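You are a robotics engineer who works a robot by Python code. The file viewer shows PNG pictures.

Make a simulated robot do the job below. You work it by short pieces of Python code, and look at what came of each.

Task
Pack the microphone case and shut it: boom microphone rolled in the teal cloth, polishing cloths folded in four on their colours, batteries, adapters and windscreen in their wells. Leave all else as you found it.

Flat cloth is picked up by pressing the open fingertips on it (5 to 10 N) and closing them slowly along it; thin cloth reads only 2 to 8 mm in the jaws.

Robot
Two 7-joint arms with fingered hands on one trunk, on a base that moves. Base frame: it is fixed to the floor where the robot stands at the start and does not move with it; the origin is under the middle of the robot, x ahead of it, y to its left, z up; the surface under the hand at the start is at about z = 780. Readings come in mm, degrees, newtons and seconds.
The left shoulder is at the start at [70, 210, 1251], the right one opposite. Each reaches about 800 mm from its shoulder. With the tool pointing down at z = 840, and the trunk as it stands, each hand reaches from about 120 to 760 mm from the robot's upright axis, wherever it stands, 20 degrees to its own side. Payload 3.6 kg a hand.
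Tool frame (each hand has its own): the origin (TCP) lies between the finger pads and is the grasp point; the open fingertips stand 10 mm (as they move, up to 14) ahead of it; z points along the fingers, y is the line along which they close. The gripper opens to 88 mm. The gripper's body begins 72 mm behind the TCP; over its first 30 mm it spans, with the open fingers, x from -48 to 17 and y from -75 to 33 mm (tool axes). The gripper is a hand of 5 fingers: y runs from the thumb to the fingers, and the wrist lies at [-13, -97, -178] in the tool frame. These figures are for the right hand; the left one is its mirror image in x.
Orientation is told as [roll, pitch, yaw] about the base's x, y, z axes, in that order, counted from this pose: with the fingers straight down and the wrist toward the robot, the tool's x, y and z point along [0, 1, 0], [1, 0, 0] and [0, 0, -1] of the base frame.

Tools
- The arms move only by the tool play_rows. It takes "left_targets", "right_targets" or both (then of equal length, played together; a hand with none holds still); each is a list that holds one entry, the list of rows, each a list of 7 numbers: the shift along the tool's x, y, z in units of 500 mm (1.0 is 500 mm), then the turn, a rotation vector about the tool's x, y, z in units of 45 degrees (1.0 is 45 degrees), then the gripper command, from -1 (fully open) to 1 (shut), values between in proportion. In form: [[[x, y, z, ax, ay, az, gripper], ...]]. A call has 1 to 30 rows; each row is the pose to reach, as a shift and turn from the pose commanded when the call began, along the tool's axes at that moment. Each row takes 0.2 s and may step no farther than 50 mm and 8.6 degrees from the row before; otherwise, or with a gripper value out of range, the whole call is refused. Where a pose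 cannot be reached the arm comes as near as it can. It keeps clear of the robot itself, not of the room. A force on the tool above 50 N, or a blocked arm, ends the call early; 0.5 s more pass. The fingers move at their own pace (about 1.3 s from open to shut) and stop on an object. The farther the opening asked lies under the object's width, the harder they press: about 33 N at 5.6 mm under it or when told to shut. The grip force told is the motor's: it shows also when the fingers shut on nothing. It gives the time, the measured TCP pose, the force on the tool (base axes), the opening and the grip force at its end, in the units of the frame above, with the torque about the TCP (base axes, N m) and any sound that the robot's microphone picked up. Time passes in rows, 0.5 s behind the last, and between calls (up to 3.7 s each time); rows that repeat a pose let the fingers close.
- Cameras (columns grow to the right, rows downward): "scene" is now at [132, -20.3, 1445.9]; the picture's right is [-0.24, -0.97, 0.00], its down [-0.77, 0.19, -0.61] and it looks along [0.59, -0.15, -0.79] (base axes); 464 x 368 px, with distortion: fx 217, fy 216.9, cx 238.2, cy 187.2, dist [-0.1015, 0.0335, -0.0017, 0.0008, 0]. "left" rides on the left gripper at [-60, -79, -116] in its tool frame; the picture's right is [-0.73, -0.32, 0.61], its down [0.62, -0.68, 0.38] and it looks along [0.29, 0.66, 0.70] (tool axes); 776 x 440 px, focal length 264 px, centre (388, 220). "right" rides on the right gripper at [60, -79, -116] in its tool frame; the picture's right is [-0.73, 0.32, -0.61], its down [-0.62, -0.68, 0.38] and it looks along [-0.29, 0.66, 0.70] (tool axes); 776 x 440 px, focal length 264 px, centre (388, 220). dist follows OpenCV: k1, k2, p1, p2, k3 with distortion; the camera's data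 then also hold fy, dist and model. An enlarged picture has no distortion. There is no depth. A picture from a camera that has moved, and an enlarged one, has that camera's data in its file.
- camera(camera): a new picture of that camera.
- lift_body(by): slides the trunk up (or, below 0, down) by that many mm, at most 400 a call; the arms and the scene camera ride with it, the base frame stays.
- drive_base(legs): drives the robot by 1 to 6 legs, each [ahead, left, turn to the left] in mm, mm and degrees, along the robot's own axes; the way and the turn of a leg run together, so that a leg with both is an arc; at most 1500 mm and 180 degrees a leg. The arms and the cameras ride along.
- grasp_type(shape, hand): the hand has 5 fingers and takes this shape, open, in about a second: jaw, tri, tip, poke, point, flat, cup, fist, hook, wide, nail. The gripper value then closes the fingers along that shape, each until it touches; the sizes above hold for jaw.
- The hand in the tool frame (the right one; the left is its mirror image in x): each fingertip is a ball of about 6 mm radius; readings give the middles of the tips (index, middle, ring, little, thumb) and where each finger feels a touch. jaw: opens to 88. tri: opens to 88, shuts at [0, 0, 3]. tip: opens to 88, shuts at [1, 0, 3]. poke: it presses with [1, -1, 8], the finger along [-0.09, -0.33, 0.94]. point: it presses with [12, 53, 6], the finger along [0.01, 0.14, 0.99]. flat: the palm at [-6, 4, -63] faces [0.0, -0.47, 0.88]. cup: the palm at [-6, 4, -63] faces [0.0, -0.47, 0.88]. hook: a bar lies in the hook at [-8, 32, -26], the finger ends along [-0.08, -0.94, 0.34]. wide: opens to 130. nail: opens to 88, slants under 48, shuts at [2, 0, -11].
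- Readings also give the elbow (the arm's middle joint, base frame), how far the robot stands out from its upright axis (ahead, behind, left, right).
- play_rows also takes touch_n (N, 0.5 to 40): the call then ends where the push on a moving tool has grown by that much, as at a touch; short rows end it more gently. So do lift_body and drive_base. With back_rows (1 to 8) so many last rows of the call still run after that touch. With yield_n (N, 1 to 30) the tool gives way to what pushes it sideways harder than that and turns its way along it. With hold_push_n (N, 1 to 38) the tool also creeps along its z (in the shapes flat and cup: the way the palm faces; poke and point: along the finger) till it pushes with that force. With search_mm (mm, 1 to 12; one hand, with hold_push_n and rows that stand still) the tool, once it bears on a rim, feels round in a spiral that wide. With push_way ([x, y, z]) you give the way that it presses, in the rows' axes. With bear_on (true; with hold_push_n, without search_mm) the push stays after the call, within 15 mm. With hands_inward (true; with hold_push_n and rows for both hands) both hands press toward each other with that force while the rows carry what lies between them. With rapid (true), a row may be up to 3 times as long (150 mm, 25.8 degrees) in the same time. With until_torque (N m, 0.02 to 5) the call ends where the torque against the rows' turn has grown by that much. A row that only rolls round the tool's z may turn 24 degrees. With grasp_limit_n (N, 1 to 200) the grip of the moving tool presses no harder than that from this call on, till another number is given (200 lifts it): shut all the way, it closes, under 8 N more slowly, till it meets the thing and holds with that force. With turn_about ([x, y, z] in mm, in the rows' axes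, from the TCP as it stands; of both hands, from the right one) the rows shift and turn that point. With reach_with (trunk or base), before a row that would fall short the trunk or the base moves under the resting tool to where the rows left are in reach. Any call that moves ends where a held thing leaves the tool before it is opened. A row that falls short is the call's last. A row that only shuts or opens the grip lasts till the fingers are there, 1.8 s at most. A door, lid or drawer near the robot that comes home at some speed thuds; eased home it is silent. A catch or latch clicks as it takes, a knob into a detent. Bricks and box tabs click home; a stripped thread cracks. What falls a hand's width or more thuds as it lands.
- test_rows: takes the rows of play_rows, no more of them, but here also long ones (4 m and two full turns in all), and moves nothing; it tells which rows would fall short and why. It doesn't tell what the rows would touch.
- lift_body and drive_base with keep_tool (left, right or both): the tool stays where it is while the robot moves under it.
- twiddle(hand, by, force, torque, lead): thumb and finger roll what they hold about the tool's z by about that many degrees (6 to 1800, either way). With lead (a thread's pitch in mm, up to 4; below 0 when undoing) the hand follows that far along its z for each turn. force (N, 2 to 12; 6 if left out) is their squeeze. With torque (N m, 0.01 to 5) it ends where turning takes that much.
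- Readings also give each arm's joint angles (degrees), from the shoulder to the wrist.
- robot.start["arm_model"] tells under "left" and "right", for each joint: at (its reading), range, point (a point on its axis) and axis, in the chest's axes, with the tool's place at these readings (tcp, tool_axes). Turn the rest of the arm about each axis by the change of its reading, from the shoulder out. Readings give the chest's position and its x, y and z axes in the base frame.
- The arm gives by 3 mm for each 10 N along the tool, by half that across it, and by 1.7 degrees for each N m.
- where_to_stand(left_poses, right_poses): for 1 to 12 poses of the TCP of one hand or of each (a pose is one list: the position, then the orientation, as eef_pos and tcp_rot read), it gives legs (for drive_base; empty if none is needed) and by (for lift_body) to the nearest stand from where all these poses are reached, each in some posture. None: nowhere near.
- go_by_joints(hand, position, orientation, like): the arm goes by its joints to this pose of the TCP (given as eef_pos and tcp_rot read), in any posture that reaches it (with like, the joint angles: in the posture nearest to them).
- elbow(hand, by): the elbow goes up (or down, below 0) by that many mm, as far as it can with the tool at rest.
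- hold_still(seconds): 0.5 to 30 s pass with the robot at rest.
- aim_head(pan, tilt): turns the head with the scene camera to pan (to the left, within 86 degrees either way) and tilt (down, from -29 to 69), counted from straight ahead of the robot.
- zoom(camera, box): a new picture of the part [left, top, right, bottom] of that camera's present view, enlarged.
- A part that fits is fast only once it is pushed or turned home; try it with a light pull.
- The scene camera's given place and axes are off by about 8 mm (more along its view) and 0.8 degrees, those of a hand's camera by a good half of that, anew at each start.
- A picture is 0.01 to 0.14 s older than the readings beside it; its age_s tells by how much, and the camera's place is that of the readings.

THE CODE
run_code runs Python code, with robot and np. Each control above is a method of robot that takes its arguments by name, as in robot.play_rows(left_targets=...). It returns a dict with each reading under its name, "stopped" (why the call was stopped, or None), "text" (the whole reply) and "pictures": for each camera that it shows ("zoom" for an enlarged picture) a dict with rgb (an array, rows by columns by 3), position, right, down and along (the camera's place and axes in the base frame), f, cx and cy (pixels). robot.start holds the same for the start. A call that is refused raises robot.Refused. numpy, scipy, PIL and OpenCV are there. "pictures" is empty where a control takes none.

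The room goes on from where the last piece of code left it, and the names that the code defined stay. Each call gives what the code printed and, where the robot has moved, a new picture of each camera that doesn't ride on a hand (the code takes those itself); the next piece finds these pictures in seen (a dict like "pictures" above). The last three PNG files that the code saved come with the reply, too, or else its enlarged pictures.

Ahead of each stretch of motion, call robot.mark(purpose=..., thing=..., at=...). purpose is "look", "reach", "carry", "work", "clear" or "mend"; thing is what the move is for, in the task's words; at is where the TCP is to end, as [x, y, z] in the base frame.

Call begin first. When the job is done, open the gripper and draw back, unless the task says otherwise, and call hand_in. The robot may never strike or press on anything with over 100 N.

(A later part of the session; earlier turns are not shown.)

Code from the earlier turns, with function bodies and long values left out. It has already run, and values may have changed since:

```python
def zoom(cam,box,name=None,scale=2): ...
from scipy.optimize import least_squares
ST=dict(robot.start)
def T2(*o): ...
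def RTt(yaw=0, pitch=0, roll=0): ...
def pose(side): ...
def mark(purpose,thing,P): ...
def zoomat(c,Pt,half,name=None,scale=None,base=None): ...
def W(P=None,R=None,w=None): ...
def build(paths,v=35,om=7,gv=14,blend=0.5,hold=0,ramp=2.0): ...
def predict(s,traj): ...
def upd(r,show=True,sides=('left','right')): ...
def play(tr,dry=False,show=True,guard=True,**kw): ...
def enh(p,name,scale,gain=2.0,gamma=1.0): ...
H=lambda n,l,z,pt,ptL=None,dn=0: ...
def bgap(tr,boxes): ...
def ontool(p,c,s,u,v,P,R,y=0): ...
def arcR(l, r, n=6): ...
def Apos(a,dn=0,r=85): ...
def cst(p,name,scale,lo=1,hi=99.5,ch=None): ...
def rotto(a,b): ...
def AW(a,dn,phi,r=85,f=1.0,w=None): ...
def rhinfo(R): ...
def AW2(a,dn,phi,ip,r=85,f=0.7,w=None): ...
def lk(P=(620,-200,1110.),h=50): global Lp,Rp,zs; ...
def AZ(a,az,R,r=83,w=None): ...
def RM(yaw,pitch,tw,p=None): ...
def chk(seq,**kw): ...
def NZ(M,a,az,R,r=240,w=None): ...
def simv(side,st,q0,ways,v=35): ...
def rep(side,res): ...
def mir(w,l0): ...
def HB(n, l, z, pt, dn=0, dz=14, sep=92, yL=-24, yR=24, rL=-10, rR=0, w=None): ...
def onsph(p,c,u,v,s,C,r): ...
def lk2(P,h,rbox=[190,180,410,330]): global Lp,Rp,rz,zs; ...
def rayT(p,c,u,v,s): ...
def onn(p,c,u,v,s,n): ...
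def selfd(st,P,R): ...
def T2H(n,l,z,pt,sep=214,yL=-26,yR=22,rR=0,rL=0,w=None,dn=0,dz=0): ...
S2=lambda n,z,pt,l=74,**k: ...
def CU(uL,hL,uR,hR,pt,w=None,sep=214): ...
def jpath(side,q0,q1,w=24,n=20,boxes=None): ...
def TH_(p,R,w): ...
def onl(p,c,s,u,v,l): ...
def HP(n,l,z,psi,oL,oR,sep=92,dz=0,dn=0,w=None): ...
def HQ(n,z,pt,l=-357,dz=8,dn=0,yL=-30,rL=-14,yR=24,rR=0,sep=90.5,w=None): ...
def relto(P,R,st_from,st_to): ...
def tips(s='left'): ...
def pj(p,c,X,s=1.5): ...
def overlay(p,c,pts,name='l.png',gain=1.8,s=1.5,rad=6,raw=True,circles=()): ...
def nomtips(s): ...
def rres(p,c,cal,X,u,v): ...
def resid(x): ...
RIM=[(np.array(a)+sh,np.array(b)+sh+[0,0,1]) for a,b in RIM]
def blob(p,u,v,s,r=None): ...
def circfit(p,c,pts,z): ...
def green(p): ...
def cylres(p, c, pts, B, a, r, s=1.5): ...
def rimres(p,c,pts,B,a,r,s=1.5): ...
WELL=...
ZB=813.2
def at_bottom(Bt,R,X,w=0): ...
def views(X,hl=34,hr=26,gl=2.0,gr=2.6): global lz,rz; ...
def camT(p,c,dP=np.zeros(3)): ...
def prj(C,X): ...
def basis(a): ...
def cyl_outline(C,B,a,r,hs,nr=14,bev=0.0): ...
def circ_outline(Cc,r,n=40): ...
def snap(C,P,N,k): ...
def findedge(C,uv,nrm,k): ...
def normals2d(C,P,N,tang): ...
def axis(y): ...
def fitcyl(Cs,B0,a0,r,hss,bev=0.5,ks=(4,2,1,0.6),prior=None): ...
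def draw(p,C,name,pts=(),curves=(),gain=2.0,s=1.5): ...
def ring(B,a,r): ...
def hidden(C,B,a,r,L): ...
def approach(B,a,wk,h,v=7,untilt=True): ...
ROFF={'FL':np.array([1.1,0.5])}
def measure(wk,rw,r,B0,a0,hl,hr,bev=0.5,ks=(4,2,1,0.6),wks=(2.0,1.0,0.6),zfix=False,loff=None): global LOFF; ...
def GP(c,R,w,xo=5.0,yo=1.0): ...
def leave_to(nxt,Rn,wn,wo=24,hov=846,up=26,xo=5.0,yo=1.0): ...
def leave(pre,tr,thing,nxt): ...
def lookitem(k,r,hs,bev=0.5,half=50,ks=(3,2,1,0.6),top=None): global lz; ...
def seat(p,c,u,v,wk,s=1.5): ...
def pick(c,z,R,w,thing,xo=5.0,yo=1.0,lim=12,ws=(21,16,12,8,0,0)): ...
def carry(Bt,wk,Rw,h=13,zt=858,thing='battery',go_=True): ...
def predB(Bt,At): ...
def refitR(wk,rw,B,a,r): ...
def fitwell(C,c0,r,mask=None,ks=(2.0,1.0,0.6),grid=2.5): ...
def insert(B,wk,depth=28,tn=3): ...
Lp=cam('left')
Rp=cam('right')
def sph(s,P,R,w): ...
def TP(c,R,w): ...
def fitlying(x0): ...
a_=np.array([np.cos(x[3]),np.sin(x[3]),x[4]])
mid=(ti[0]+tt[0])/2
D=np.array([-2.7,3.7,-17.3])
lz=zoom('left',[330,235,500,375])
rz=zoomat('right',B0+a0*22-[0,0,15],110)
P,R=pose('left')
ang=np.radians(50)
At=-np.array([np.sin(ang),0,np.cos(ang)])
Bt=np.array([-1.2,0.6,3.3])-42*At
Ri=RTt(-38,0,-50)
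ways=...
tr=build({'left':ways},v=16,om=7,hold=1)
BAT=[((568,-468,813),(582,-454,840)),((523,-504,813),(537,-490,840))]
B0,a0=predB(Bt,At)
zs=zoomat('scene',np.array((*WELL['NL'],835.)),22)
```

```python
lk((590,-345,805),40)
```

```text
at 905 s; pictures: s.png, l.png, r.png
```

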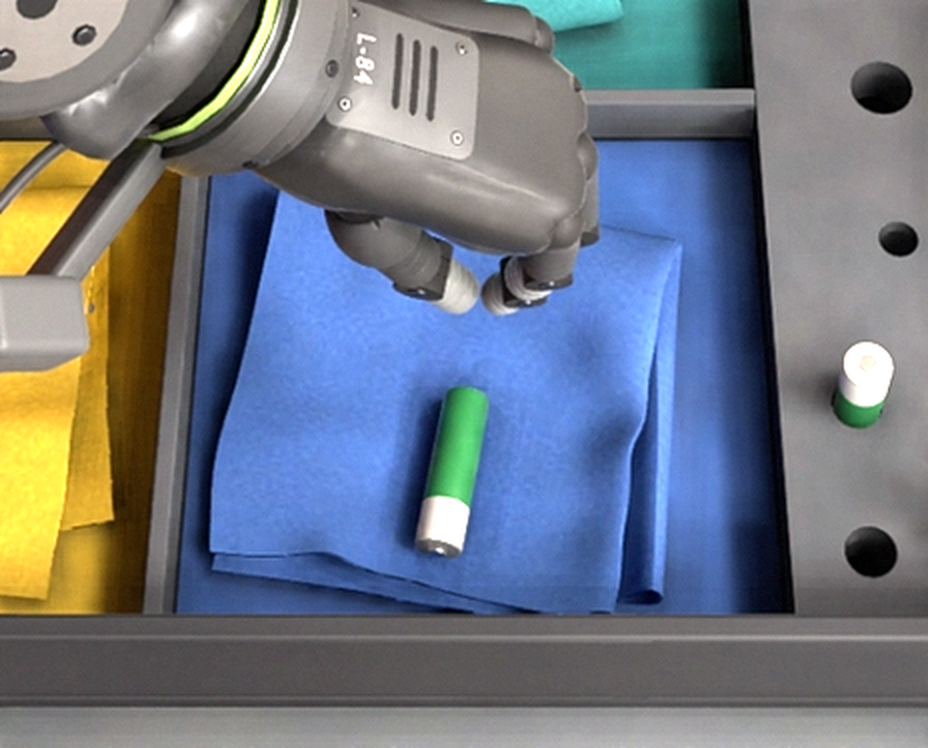

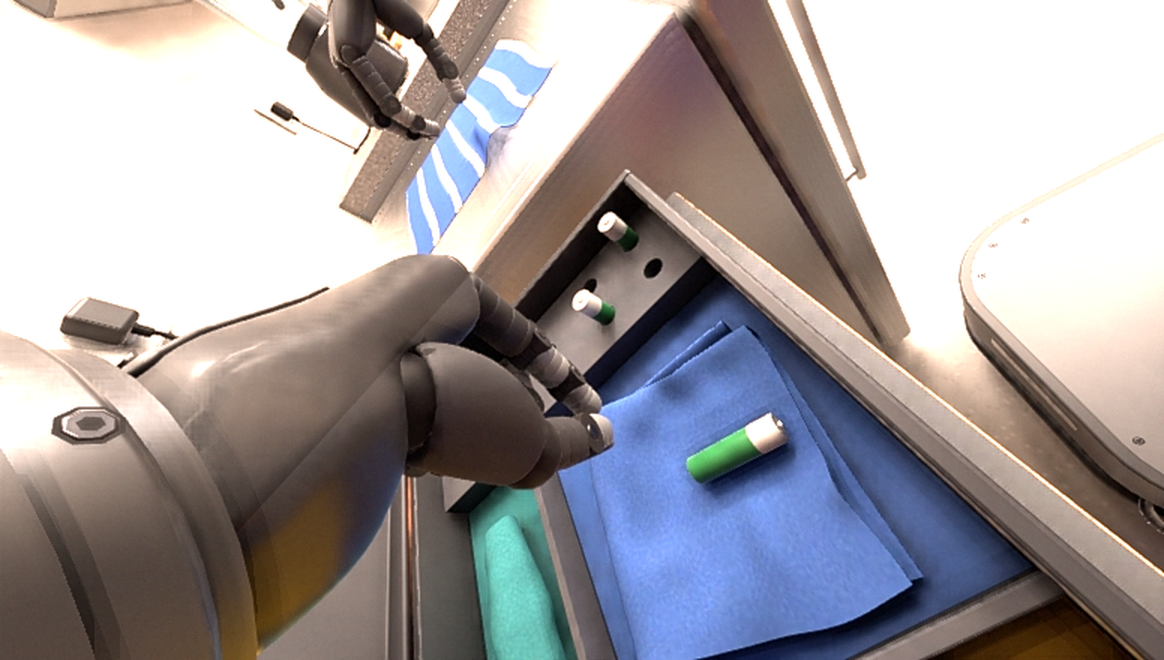

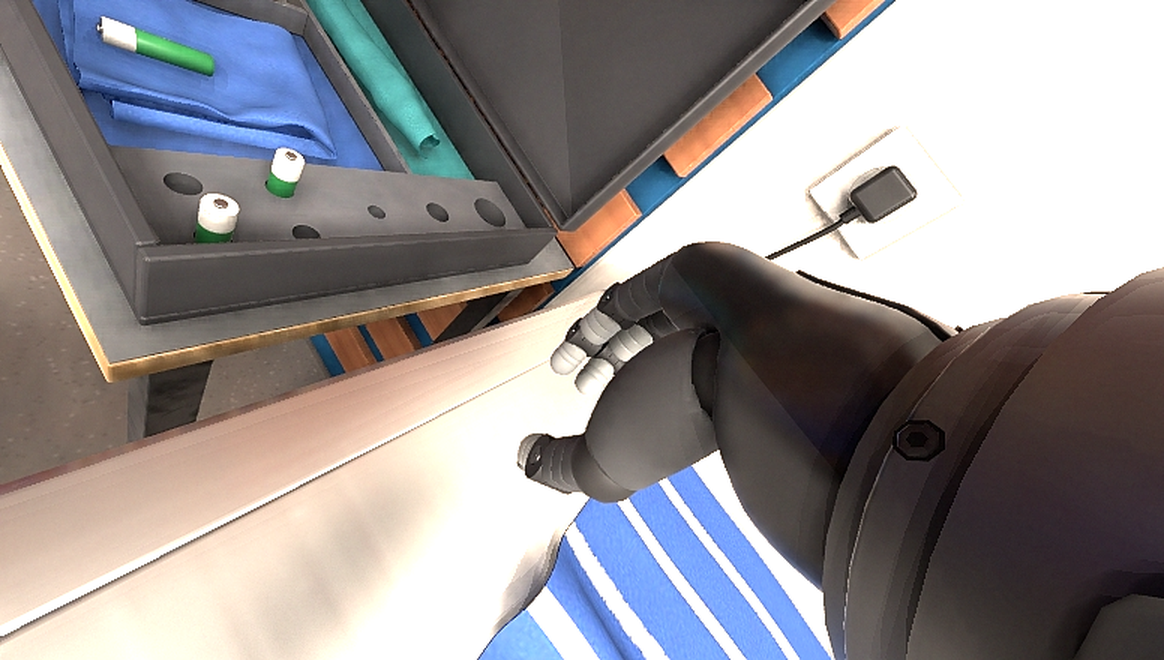

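```python
lz=zoom('left',[440,255,545,335]);enh(lz,'l.png',1.5,2.0)
rz=zoom('right',[50,0,160,62]);enh(rz,'r.png',1.5,2.2)
g1,e1=T2((zs,'scene',2,440,550),(Lp,'left',1.5,782,427),(Rp,'right',1.5,98,29));g0,e0=T2((zs,'scene',2,466,397),(Lp,'left',1.5,695,470),(Rp,'right',1.5,209,63));print(g1.round(1),e1,g0.round(1),e0)
d=g0-g1;d[2]=0;d/=np.linalg.norm(d);psi=np.degrees(np.arctan2(d[1],d[0]))-90;pc=g1+11*d;pc[2]=800;print(psi,pc)
for ro in (25,30,35,40): print(ro,bgap({'left':[TP(pc,RTt(psi,0,ro),22)]},RIM))
```

```text
[ 534.4 -335.6  802.8] [1.3, 1.4, 0.8] [ 581.9 -343.4  803.9] [0.6, 1.2, 1.3]
-99.4020107765105 [ 545.2 -337.4  800. ]
25 {'left': (10.5, 0.0, 0.0, 8.0)}
30 {'left': (6.3, 0.0, 0.0, 8.0)}
35 {'left': (2.7, 0.0, 0.0, 8.0)}
40 {'left': (-1.3, 0.0, 0.0, 8.0)}
at 905 s; pictures: l.png, r.png
```

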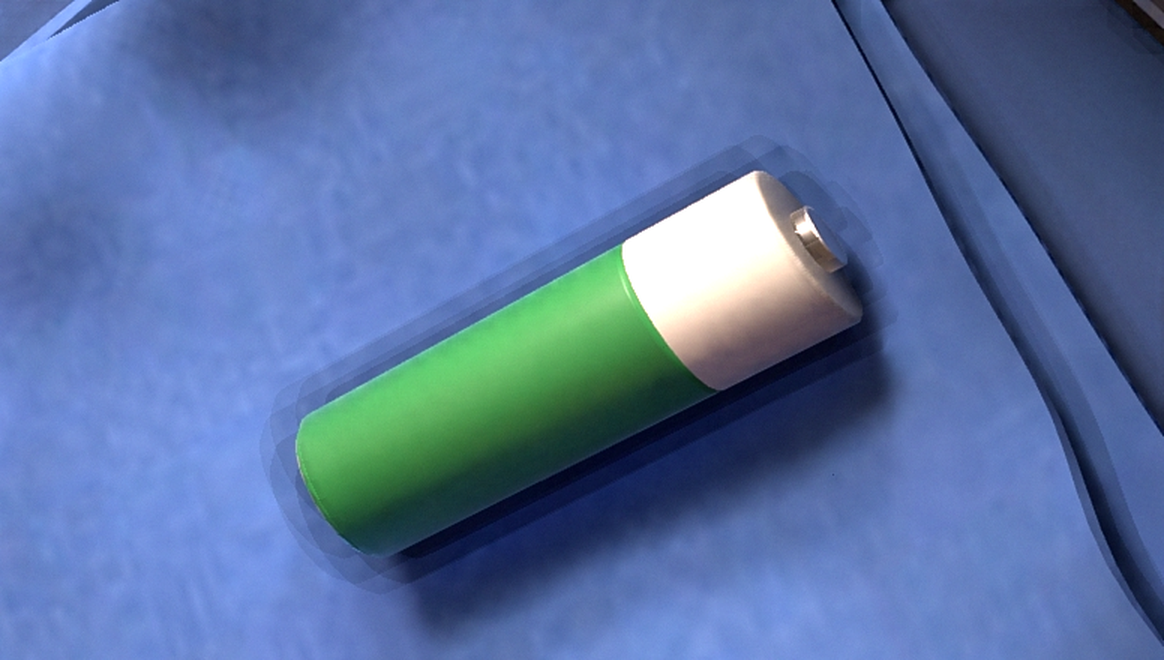

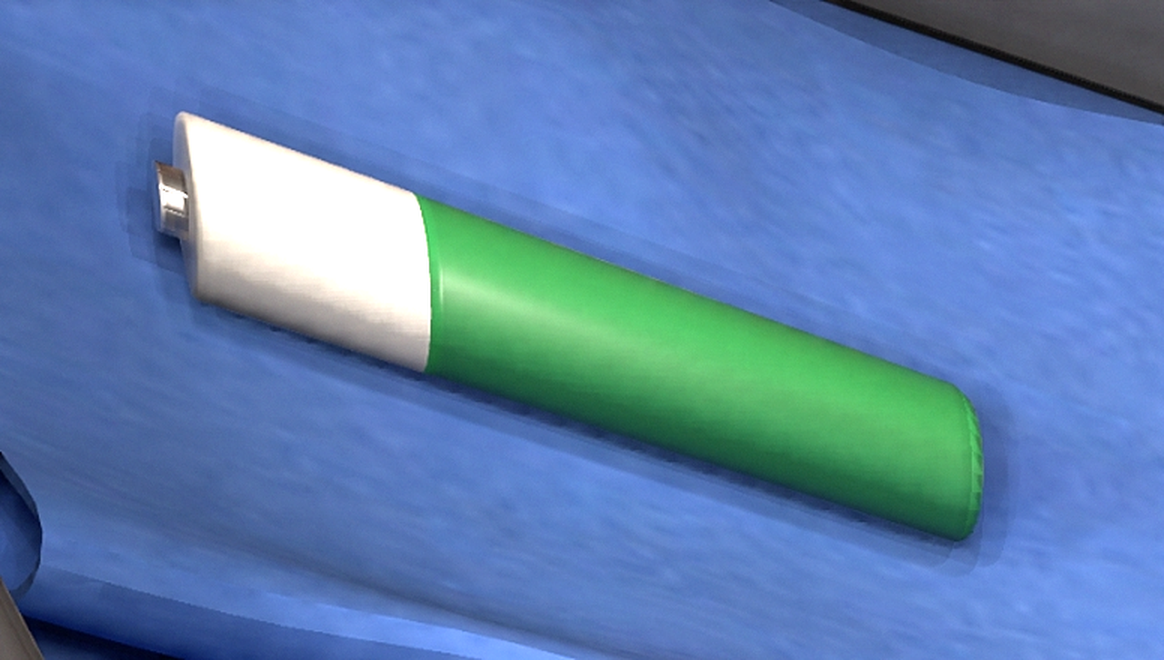

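```python
def f(y):
    a=np.array([np.cos(y[3]),np.sin(y[3]),y[4]]);a/=np.linalg.norm(a)
    return np.r_[cylres(lz,'left',[(310,412),(622,244),(750,173),(392,551),(720,390),(856,321)],y[:3],a,7),cylres(rz,'right',[(187,113),(415,193),(952,384),(202,299),(428,371),(958,540)],y[:3],a,7),(y[:3]-g1)@a-1.4]
so=least_squares(f,np.r_[g1,np.radians(-9),0]);x=so.x;print(x[:3].round(1),np.degrees(x[3:]).round(1),so.fun.round(2))
a_=np.array([np.cos(x[3]),np.sin(x[3]),x[4]]);pc=x[:3]+9.5*a_;psi=np.degrees(x[3])-90;Rp_=RTt(psi,0,30);print(pc.round(1))
ways=[TP(pc+[6,0,50],Rp_,22),TP(pc+[0,0,13],Rp_,22)]
tr=build({'left':ways},v=16,om=6,hold=1);chk(tr);print(bgap(tr,RIM))
mark('mend','battery',TP(pc,Rp_,22)[0]);play(tr)
print(tips().round(1),ST['left_fingertips'])
lz=zoom('left',[350,215,500,325]);overlay(lz,'left',tips()[[0,4]],raw=False)
rz=zoom('right',[40,0,160,68]);overlay(rz,'right',tips()[[0,4]],'r.png',gain=2.2,raw=False)
zs=zoomat('scene',pc+[0,0,10],18);overlay(zs,'scene',tips()[[0,4]],'s.png',gain=2.2,s=2,raw=False)
```

```text
[ 535.9 -334.9  803.7] [-9.8 -1.1] [-0.2 -0.2 -0.1 -0.2 -0.1 -0.2 -0.1 -0.1 -0.2 -0.1 -0.1 -0.2 -0. ]
[ 545.3 -336.6  803.5]
n 10 hgap (257, 0, (9, 5))
  left err 0.0 elb [ 402.   19. 1133.   84.] q [ 30.  48. -81.  99.  21. -18. -18.] qmin [ 30.  48. -92.  98.  21. -28. -37.] qmax [ 54.  51. -81. 106.  79. -18. -18.]
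{'left': (12.8, 8.0, 0.0, 5.0)}
 t=907.6 L P [ 544.1 -335.3  819. ] ypr [-99.9  -0.2  30.3] w 22.1 gf 0.0 F [-0.1  0.4 -0.7] elb [ 396.   10. 1128.] sw 83 q [29, 48, -79, 99, 22, -19, -19]
[[ 543.  -352.7  816.2]
 [ 531.2 -329.6  857. ]
 [ 539.5 -328.2  870.8]
 [ 545.1 -329.3  879.6]
 [ 548.1 -317.9  817.4]] [[0.2, 17.3, 3.3], [7.3, -3.6, -39.7], [21.1, -6.4, -47.6], [30.5, -6.3, -52.3], [-0.1, -17.9, 1.9]]
at 908 s; pictures: scene, l.png, r.png, s.png
```

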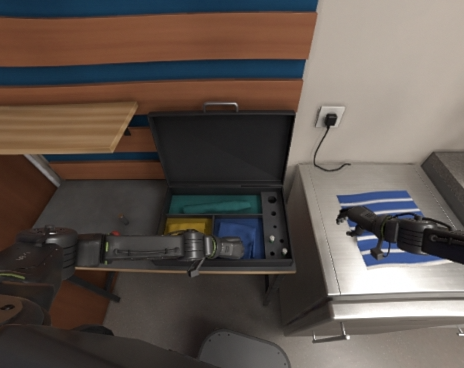

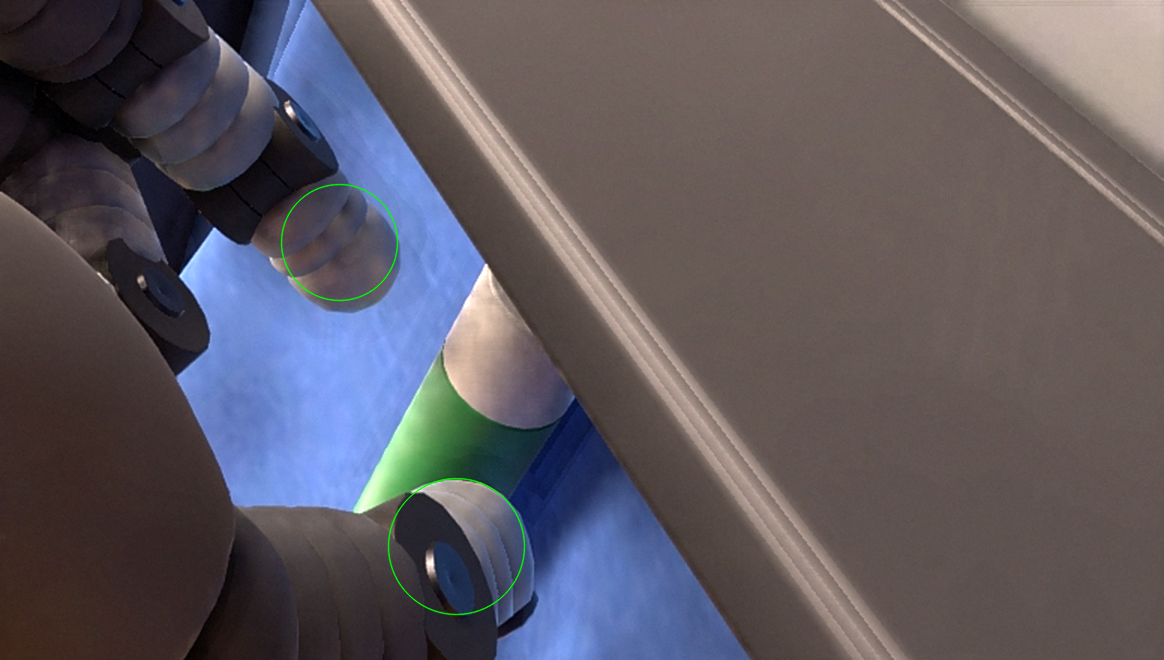

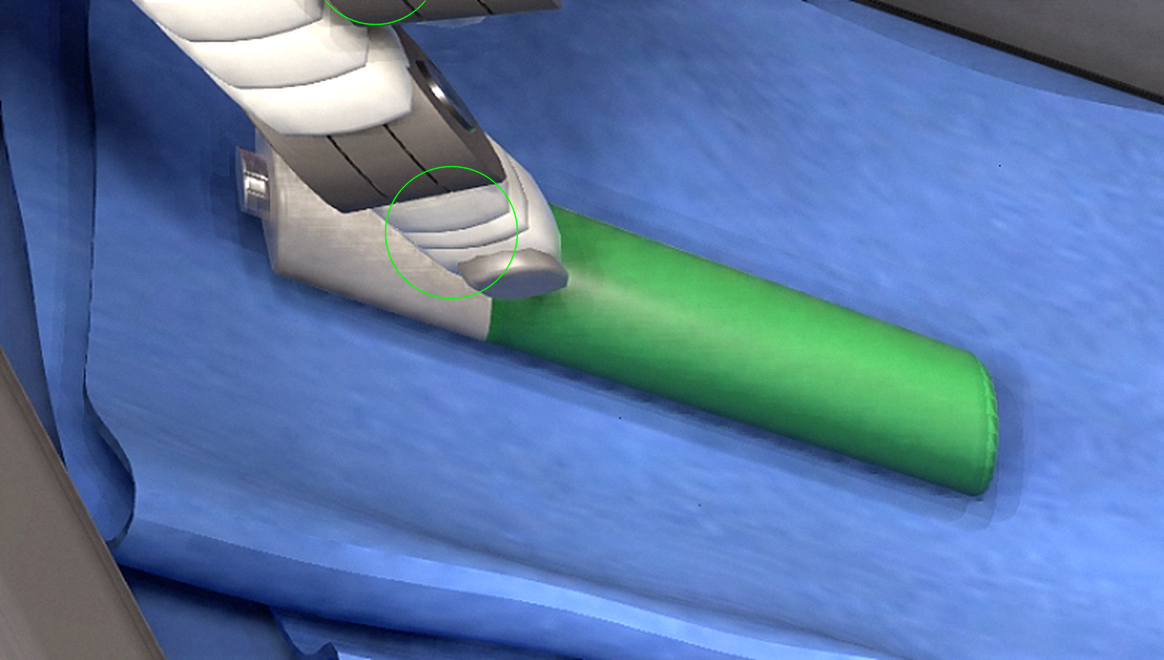

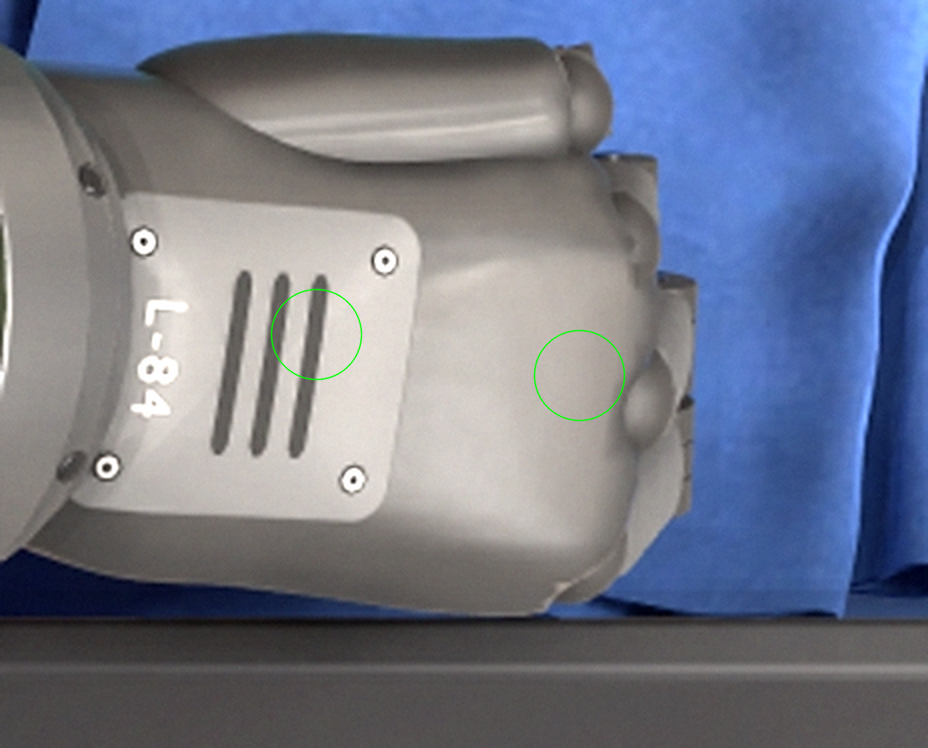

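```python
import ast
def contacts(s='left'):
    k=[k for k in ST if 'touch' in k and s in k];return ST[k[0]] if k else None
P,R=pose('left');D=np.array([-0.8,-1.0,-15.8])
tr={'left':[(P+D*np.array([min(1,2*t),min(1,2*t),t]),R,22) for t in (0.2,0.45,0.7,0.88,1,1)]}
mark('mend','battery',P+D);r=play(tr,touch_n=4)
if not r['stopped']:
    P,R=pose('left');play({'left':[(P,R,w) for w in (17,14,11,6,0,0)]},grasp_limit_n=5)
print(ST['left_fingertips'])
lz=zoom('left',[350,215,500,325]);enh(lz,'l.png',1.5,2.0)
rz=zoom('right',[40,0,160,68]);enh(rz,'r.png',1.5,2.2)
```

```text
 t=909.0 L P [ 543.6 -336.3  803.1] ypr [-99.8  -0.1  30.2] w 22.2 gf 0.1 F [-0.1 -0.1  1.1] elb [ 391.    4. 1124.] sw 82 q [28, 46, -79, 96, 21, -17, -20]
  extra {'left_mean force': [-0.18, -0.02, 0.67], 'right_mean force': [-0.13, -0.17, -0.09]}
 t=910.5 L P [ 543.5 -336.3  802.9] ypr [-99.8  -0.1  30.2] w 14.8 gf 4.8 F [ 0.2 -0.   0.7] elb [ 391.    4. 1124.] sw 82 q [28, 46, -79, 96, 21, -17, -20]
   touch left [[-0.8, 6.5, 1.9], None, None, None, [0.0, -7.1, 2.8]]
[[-1.5, 10.7, 2.8], [6.9, -2.5, -47.8], [21.1, -4.8, -53.3], [31.3, -5.0, -57.9], [-0.2, -11.2, 1.7]]
at 911 s; pictures: scene, l.png, r.png
```

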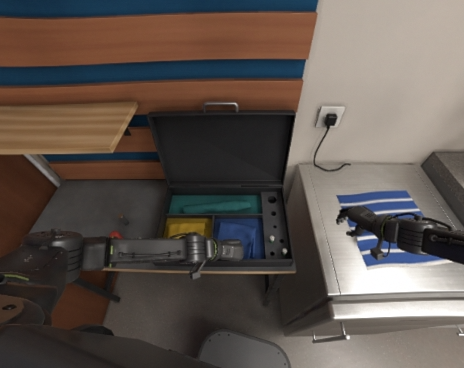

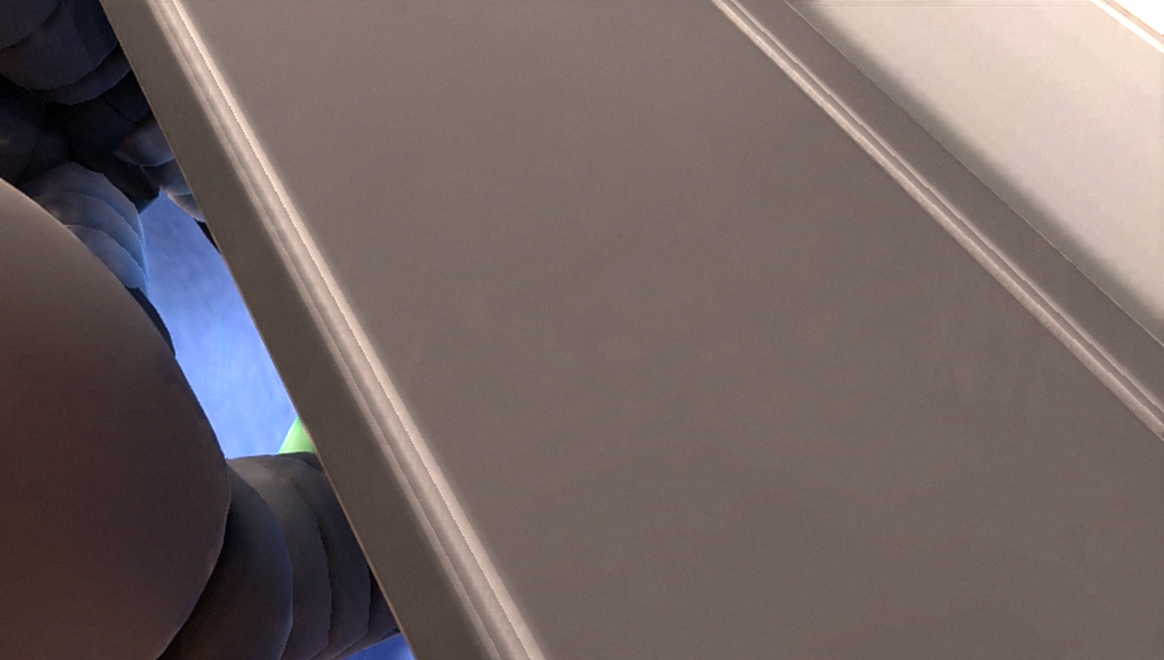

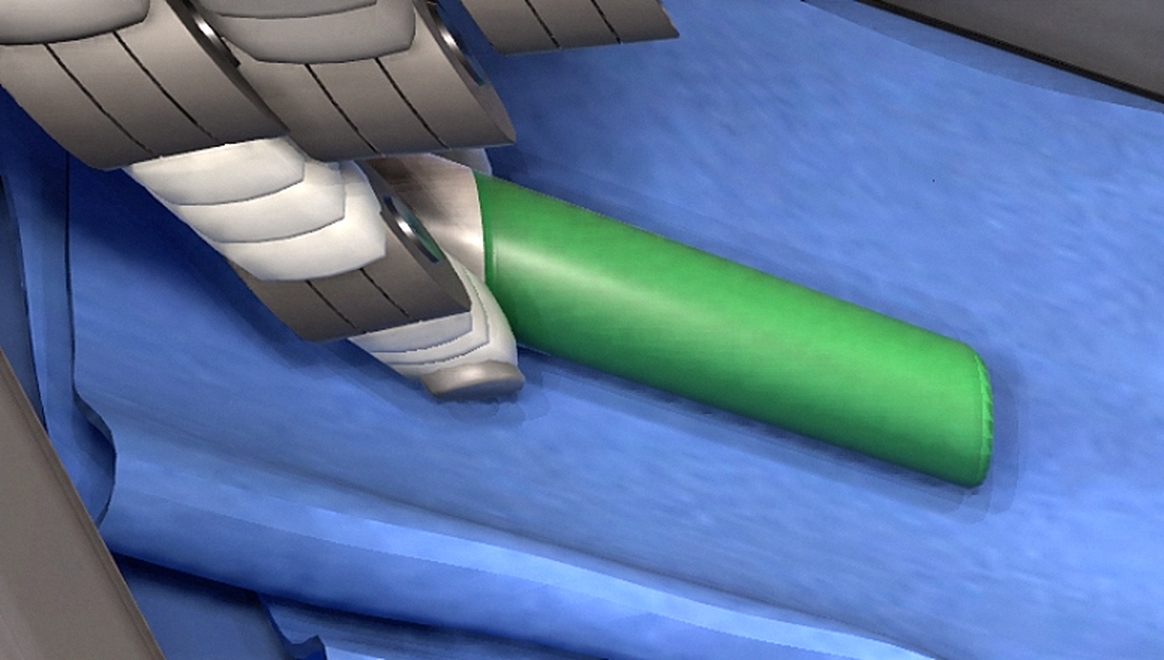

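```python
def wedge(lat,n=2,fi=0):
    o=[]
    for i in range(n+1):
        if i: upd(robot.hold_still(seconds=0.5),False)
        t=np.array(ST['left_fingertips']);c=ST.get('left_touch')
        if not c or c[fi] is None or c[4] is None: print('no contact',c);return None
        o.append([((np.array(c[fi])+c[4])/2-(t[fi]+t[4])/2)@lat,np.linalg.norm(t[fi]-t[4]),*((np.array(c[fi])+c[4])/2)])
    o=np.array(o);print('wedge',o[:,0].round(1),'mean',o[:,0].mean().round(2),'sep',o[:,1].mean().round(1),'mid',o[:,2:].mean(0).round(1),'gf',ST['left_finger_force']);return o.mean(0)
lat=np.array([-0.5,0,0.866]);o=wedge(lat)
if o is not None and abs(o[0])<0.6:
    P,R=pose('left');tr=build({'left':[W(P+[3,0,16],R,0)]},v=7,hold=0)
    mark('mend','battery',P+[3,0,16]);play(tr);o=wedge(lat,1)
    rz=zoom('right',[40,0,160,68]);enh(rz,'r.png',1.5,2.2);lz=zoom('left',[330,235,500,375]);enh(lz,'l.png',1.5,2.0)
```

```text
wedge [-0.1 -0.2 -0.1] mean -0.16 sep 22.0 mid [-0.7 -0.   2.2] gf 5.1
 t=912.9 L P [ 546.5 -337.1  818.8] ypr [-99.8  -0.1  30.2] w 14.9 gf 4.8 F [-0.7 -0.2  0. ] elb [ 399.   11. 1130.] sw 83 q [30, 48, -80, 99, 22, -19, -20]
   touch left [[-1.2, 7.3, 2.0], None, None, None, [-1.2, -7.1, 1.6]]
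wedge [-0.2 -0.3] mean -0.23 sep 22.0 mid [-0.9  0.1  1.9] gf 5.4
at 913 s; pictures: scene, r.png, l.png
```

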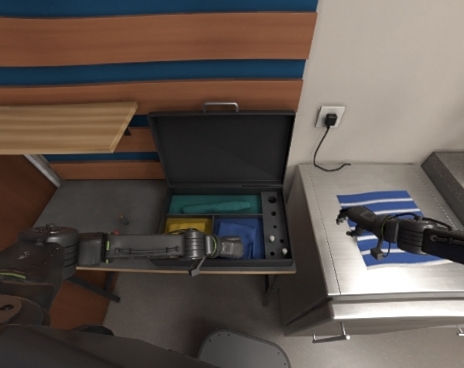

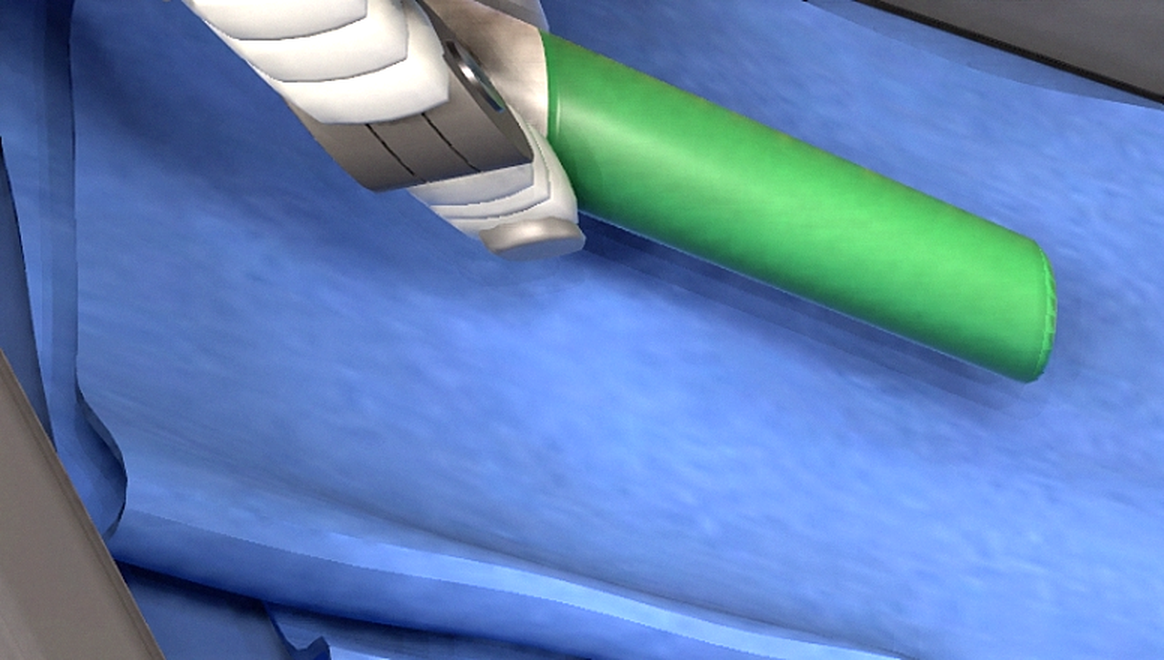

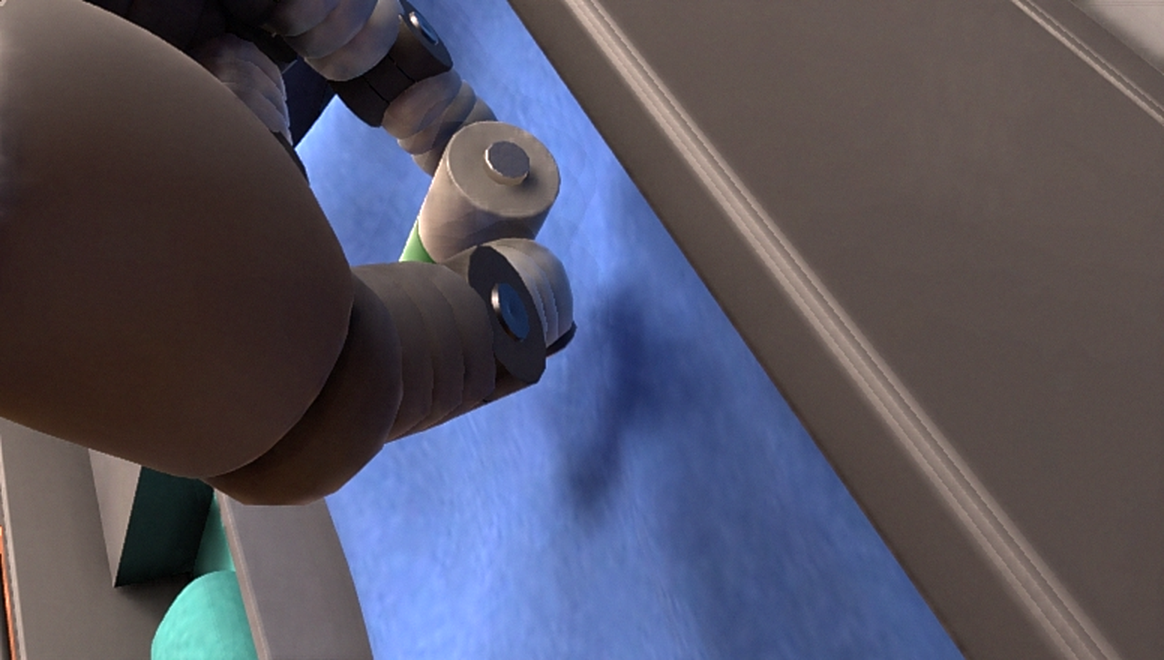

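```python
ang=np.radians(54);At=-np.array([np.sin(ang),0,np.cos(ang)]);Bt=np.array([-0.9,0.1,2.0])-39.5*At
Ri=RTt(-38,0,-54)
ways=[TP((552,-342,845),RTt(-90,0,14),0),TP((553,-368,870),RTt(-66,0,-18),0),at_bottom(Bt,Ri,(538,-432,836)),at_bottom(Bt,Ri,(*WELL['NL'],826))]
tr=build({'left':ways},v=14,om=7,hold=1);chk(tr)
print(bgap(tr,RIM+BAT));print([(p+R_@Bt).round().tolist() for p,R_,w in tr['left']][::2]);print(predict('left',tr['left'])[::2,5:].round())
print(bgap({'left':[at_bottom(Bt,Ri,(*WELL['NL'],803),20)]},RIM+BAT))
```

```text
n 21 hgap (180, 19, (5, 0))
  left err 0.0 elb [ 411.  -51. 1096.   69.] q [ 30.  33. -69.  80. 115. -21. -15.] qmin [ 29.  33. -86.  80.  25. -32. -19.] qmax [ 46.  48. -67. 101. 116. -20. -11.]
{'left': (17.7, 0.0, 0.0, 5.0)}
[[586.0, -344.0, 815.0], [588.0, -343.0, 825.0], [586.0, -345.0, 832.0], [582.0, -350.0, 834.0], [577.0, -356.0, 837.0], [568.0, -370.0, 838.0], [557.0, -391.0, 836.0], [546.0, -413.0, 835.0], [537.0, -437.0, 834.0], [531.0, -457.0, 827.0], [530.0, -461.0, 826.0]]
[[ 31.  48. -81.  99.  25. -20. -19.]
 [ 39.  48. -85. 101.  39. -25. -17.]
 [ 44.  47. -86. 100.  54. -28. -15.]
 [ 46.  46. -86.  97.  67. -30. -13.]
 [ 46.  45. -84.  94.  79. -31. -11.]
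 [ 44.  44. -81.  90.  90. -30. -11.]
 [ 40.  42. -77.  87. 100. -28. -13.]
 [ 34.  40. -72.  84. 110. -25. -15.]
 [ 29.  37. -67.  82. 116. -23. -16.]
 [ 30.  34. -69.  80. 115. -22. -15.]
 [ 30.  33. -69.  80. 115. -21. -15.]]
{'left': (-1.8, 0.0, 6.0, 6.0)}
at 913 s; pictures: none, as the robot has not moved
```

```python
for yw in (-30,-22,-15,-8):
    Ri=RTt(yw,0,-54);print(yw,[bgap({'left':[at_bottom(Bt,Ri,(*WELL['NL'],z),18)]},RIM+BAT)['left'] for z in (803,799)])
Ri=RTt(-20,0,-54)
ways=[TP((552,-342,845),RTt(-88,0,14),0),TP((553,-368,870),RTt(-58,0,-18),0),at_bottom(Bt,Ri,(538,-432,836)),at_bottom(Bt,Ri,(*WELL['NL'],826))]
tr=build({'left':ways},v=14,om=7,hold=1);chk(tr)
print(bgap(tr,RIM+BAT));print(predict('left',tr['left'])[::2,5:].round())
```

```text
-30 [(2.5, 0.0, 6.0, 6.0), (0.8, 0.0, 6.0, 6.0)]
-22 [(2.8, 0.0, 0.0, 16.0), (0.6, 0.0, 0.0, 16.0)]
-15 [(1.5, 0.0, 0.0, 16.0), (-1.0, 0.0, 0.0, 16.0)]
-8 [(0.7, 0.0, 0.0, 16.0), (-2.2, 0.0, 0.0, 16.0)]
n 22 hgap (186, 20, (1, 0))
  left err 0.0 elb [ 347.  -41. 1062.   51.] q [ 13.  31. -53.  90.  53. -15.  41.] qmin [ 13.  31. -83.  90.  25. -33. -19.] qmax [ 40.  48. -53. 101.  70. -13.  41.]
{'left': (17.8, 0.0, 0.0, 5.0)}
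[[ 31.  48. -81.  99.  25. -20. -19.]
 [ 37.  48. -83. 101.  37. -26. -15.]
 [ 40.  47. -82. 101.  48. -30. -11.]
 [ 40.  47. -80.  99.  57. -31.  -5.]
 [ 40.  46. -77.  97.  64. -32.   1.]
 [ 38.  45. -75.  96.  70. -30.   8.]
 [ 33.  44. -72.  95.  70. -23.  16.]
 [ 27.  43. -67.  94.  68. -17.  26.]
 [ 19.  39. -59.  94.  61. -13.  37.]
 [ 14.  33. -54.  92.  55. -14.  41.]
 [ 13.  31. -53.  90.  53. -15.  41.]]
at 913 s; pictures: none, as the robot has not moved
```

```python
Ri=RTt(-25,0,-54)
ways=[TP((552,-342,845),RTt(-88,0,14),0),TP((553,-368,870),RTt(-60,0,-18),0),at_bottom(Bt,Ri,(538,-432,836)),at_bottom(Bt,Ri,(*WELL['NL'],826))]
tr=build({'left':ways},v=14,om=7,hold=1)
mark('mend','battery',tr['left'][-1][0]);play(tr)
lat=np.array([-np.cos(ang),0,np.sin(ang)]);o=wedge(lat,0)
B0,a0=predB(Bt,At)
views((*WELL['NL'],835),48,38)
zs=zoomat('scene',np.array((*WELL['NL'],835.)),20)
for p,c_,nme,s_ in((lz,'left','l.png',1.5),(rz,'right','r.png',1.5),(zs,'scene','s.png',2)): draw(p,camT(p,c_),nme,[],[(ring(B0,a0,7),(255,255,0)),(ring(B0+49*a0,a0,7),(255,255,0)),(ring(np.r_[WELL['NL'],ZB],np.array([0,0,1.]),7.5),(0,255,255))],2.2,s_)
```

```text
t=918.1 L P [ 531.3 -458.7  865.4] ypr [-25.   -0.  -54.1] w 14.9 gf 5.3 F [0.3 0.4 0.6] elb [ 377.  -45. 1080.] sw 62 q [22, 34, -64, 88, 72, -10, 28]
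   touch left [[-1.5, 7.1, 1.5], None, None, None, [-1.2, -7.4, 1.5]]
wedge [-0.3] mean -0.31 sep 22.0 mid [-1.4 -0.2  1.5] gf 5.3
at 918 s; pictures: scene, l.png, r.png, s.png
```

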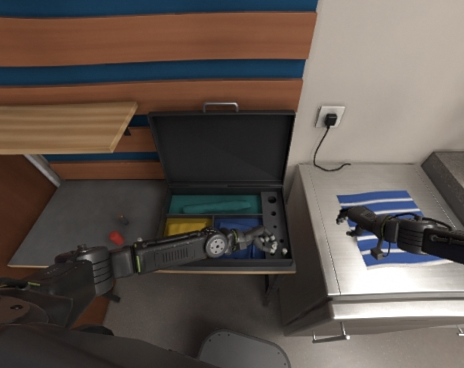

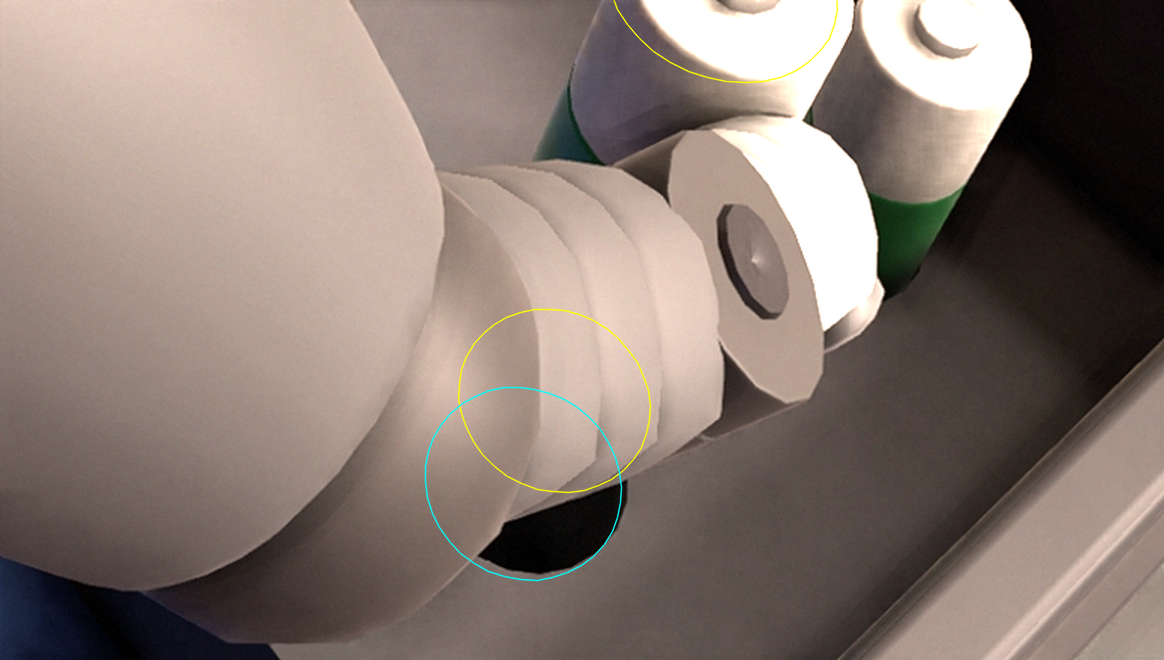

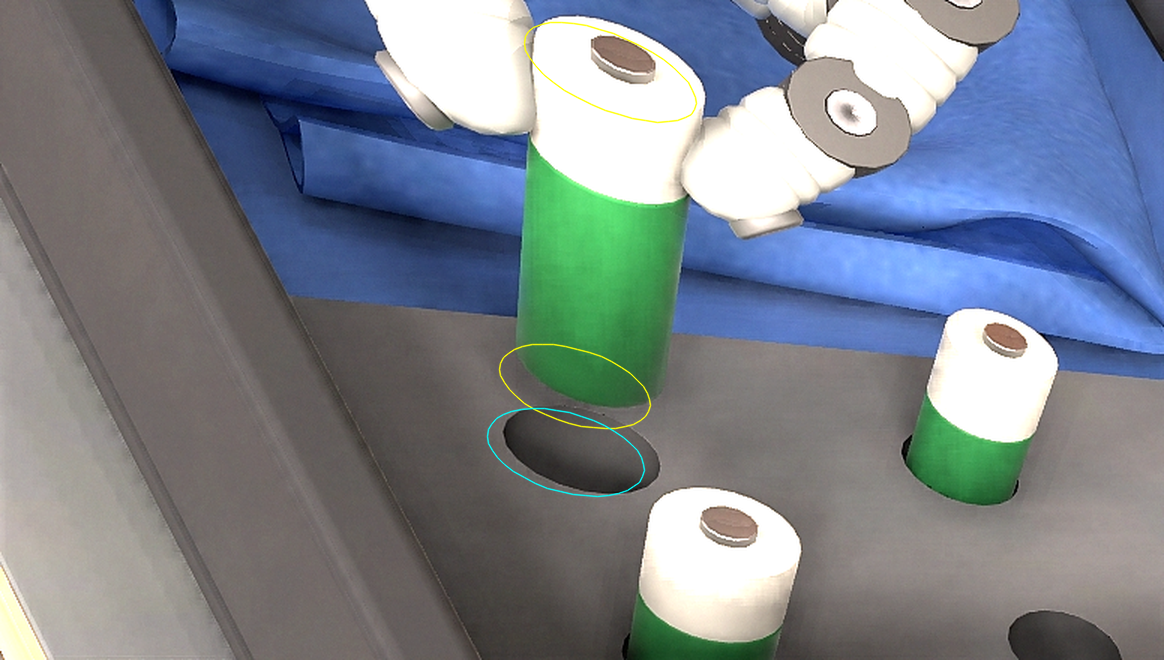

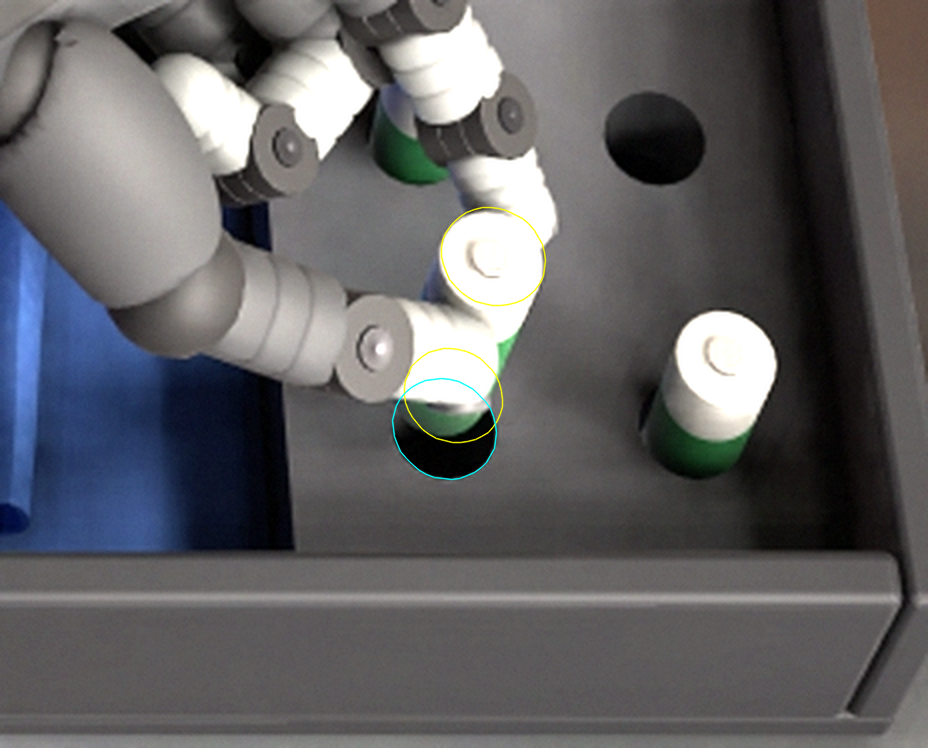

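```python
def measure2(B0,a0,nubR,nubS,botS,wk='NL',hr=np.linspace(3,24,12),ks=(3,2,1,0.6),refit=True):
    c0=np.array(WELL[wk]);CR=camT(rz,'right');CS=camT(zs,'scene')
    if refit:
        w,E,mm=fitwell(CR,c0+ROFF[wk],7.57,hidden(CR,B0+np.r_[ROFF[wk],0],a0,8.5,50),grid=0.6);print('R well',(w[:2]-c0).round(2),len(E),mm.round(2));ROFF[wk]=w[:2]-c0
    CR['O']=CR['O']-np.r_[ROFF[wk],0]
    w,E,mm=fitwell(CS,np.array(WELL['FR']),7.45,None,grid=1.0);print('scene FR well',(w[:2]-WELL['FR']).round(2),len(E),mm.round(2));CS['O']=CS['O']-np.r_[w[:2]-WELL['FR'],0]
    def pr(y):
        a=axis(y[3:5]);T=y[:3]+50.3*a;o=[]
        for C,uv,s in((CR,nubR,1.5),(CS,nubS,2)): o+=list((prj(C,T)[0]-np.array(uv)/s)*np.linalg.norm(T-C['O'])/C['f']*1.5)
        for u,v in botS:
            dd=CS['M'].T@np.array([(u/2-CS['cx'])/CS['f'],(v/2-CS['cy'])/CS['f'],1]);X=CS['O']+dd*((y[:3]-CS['O'])@a)/(dd@a);o.append(np.linalg.norm(X-y[:3])-6.7)
        return o
    x,Es,m=fitcyl([CR],B0,a0,7.0,[hr],0.5,ks,pr);a=axis(x[3:5])
    print('  bottom off',(x[:3]-np.r_[c0,ZB]).round(2),'tilt',np.degrees(x[3:5]).round(1),'r',x[5].round(2),'res',m.round(2),np.round(pr(x),1))
    for p,C,nme,E,s_ in((rz,CR,'r.png',Es,1.5),(zs,CS,'s.png',[],2)): draw(p,C,nme,E,[(ring(x[:3],a,7),(255,255,0)),(ring(x[:3]+a*49,a,7),(255,255,0)),(ring(np.r_[c0,ZB],np.array([0,0,1.]),7.5),(0,255,255))],2.2,s_)
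    return x[:3],a
B,a=measure2(B0+[0,1.5,0],a0,(623,54),(490,254),[(420,426),(442,435),(466,430)])
```

```text
R well [1.9 0.6] 47 0.02
scene FR well [-0.1  0.1] 60 0.02
  bottom off [ 0.8  2.8 12.8] tilt [-1.5 -2.3] r 7.02 res 0.01 [ 0.  -0.   0.   0.4 -0.8  0.   0.6]
at 918 s; pictures: r.png, s.png
```

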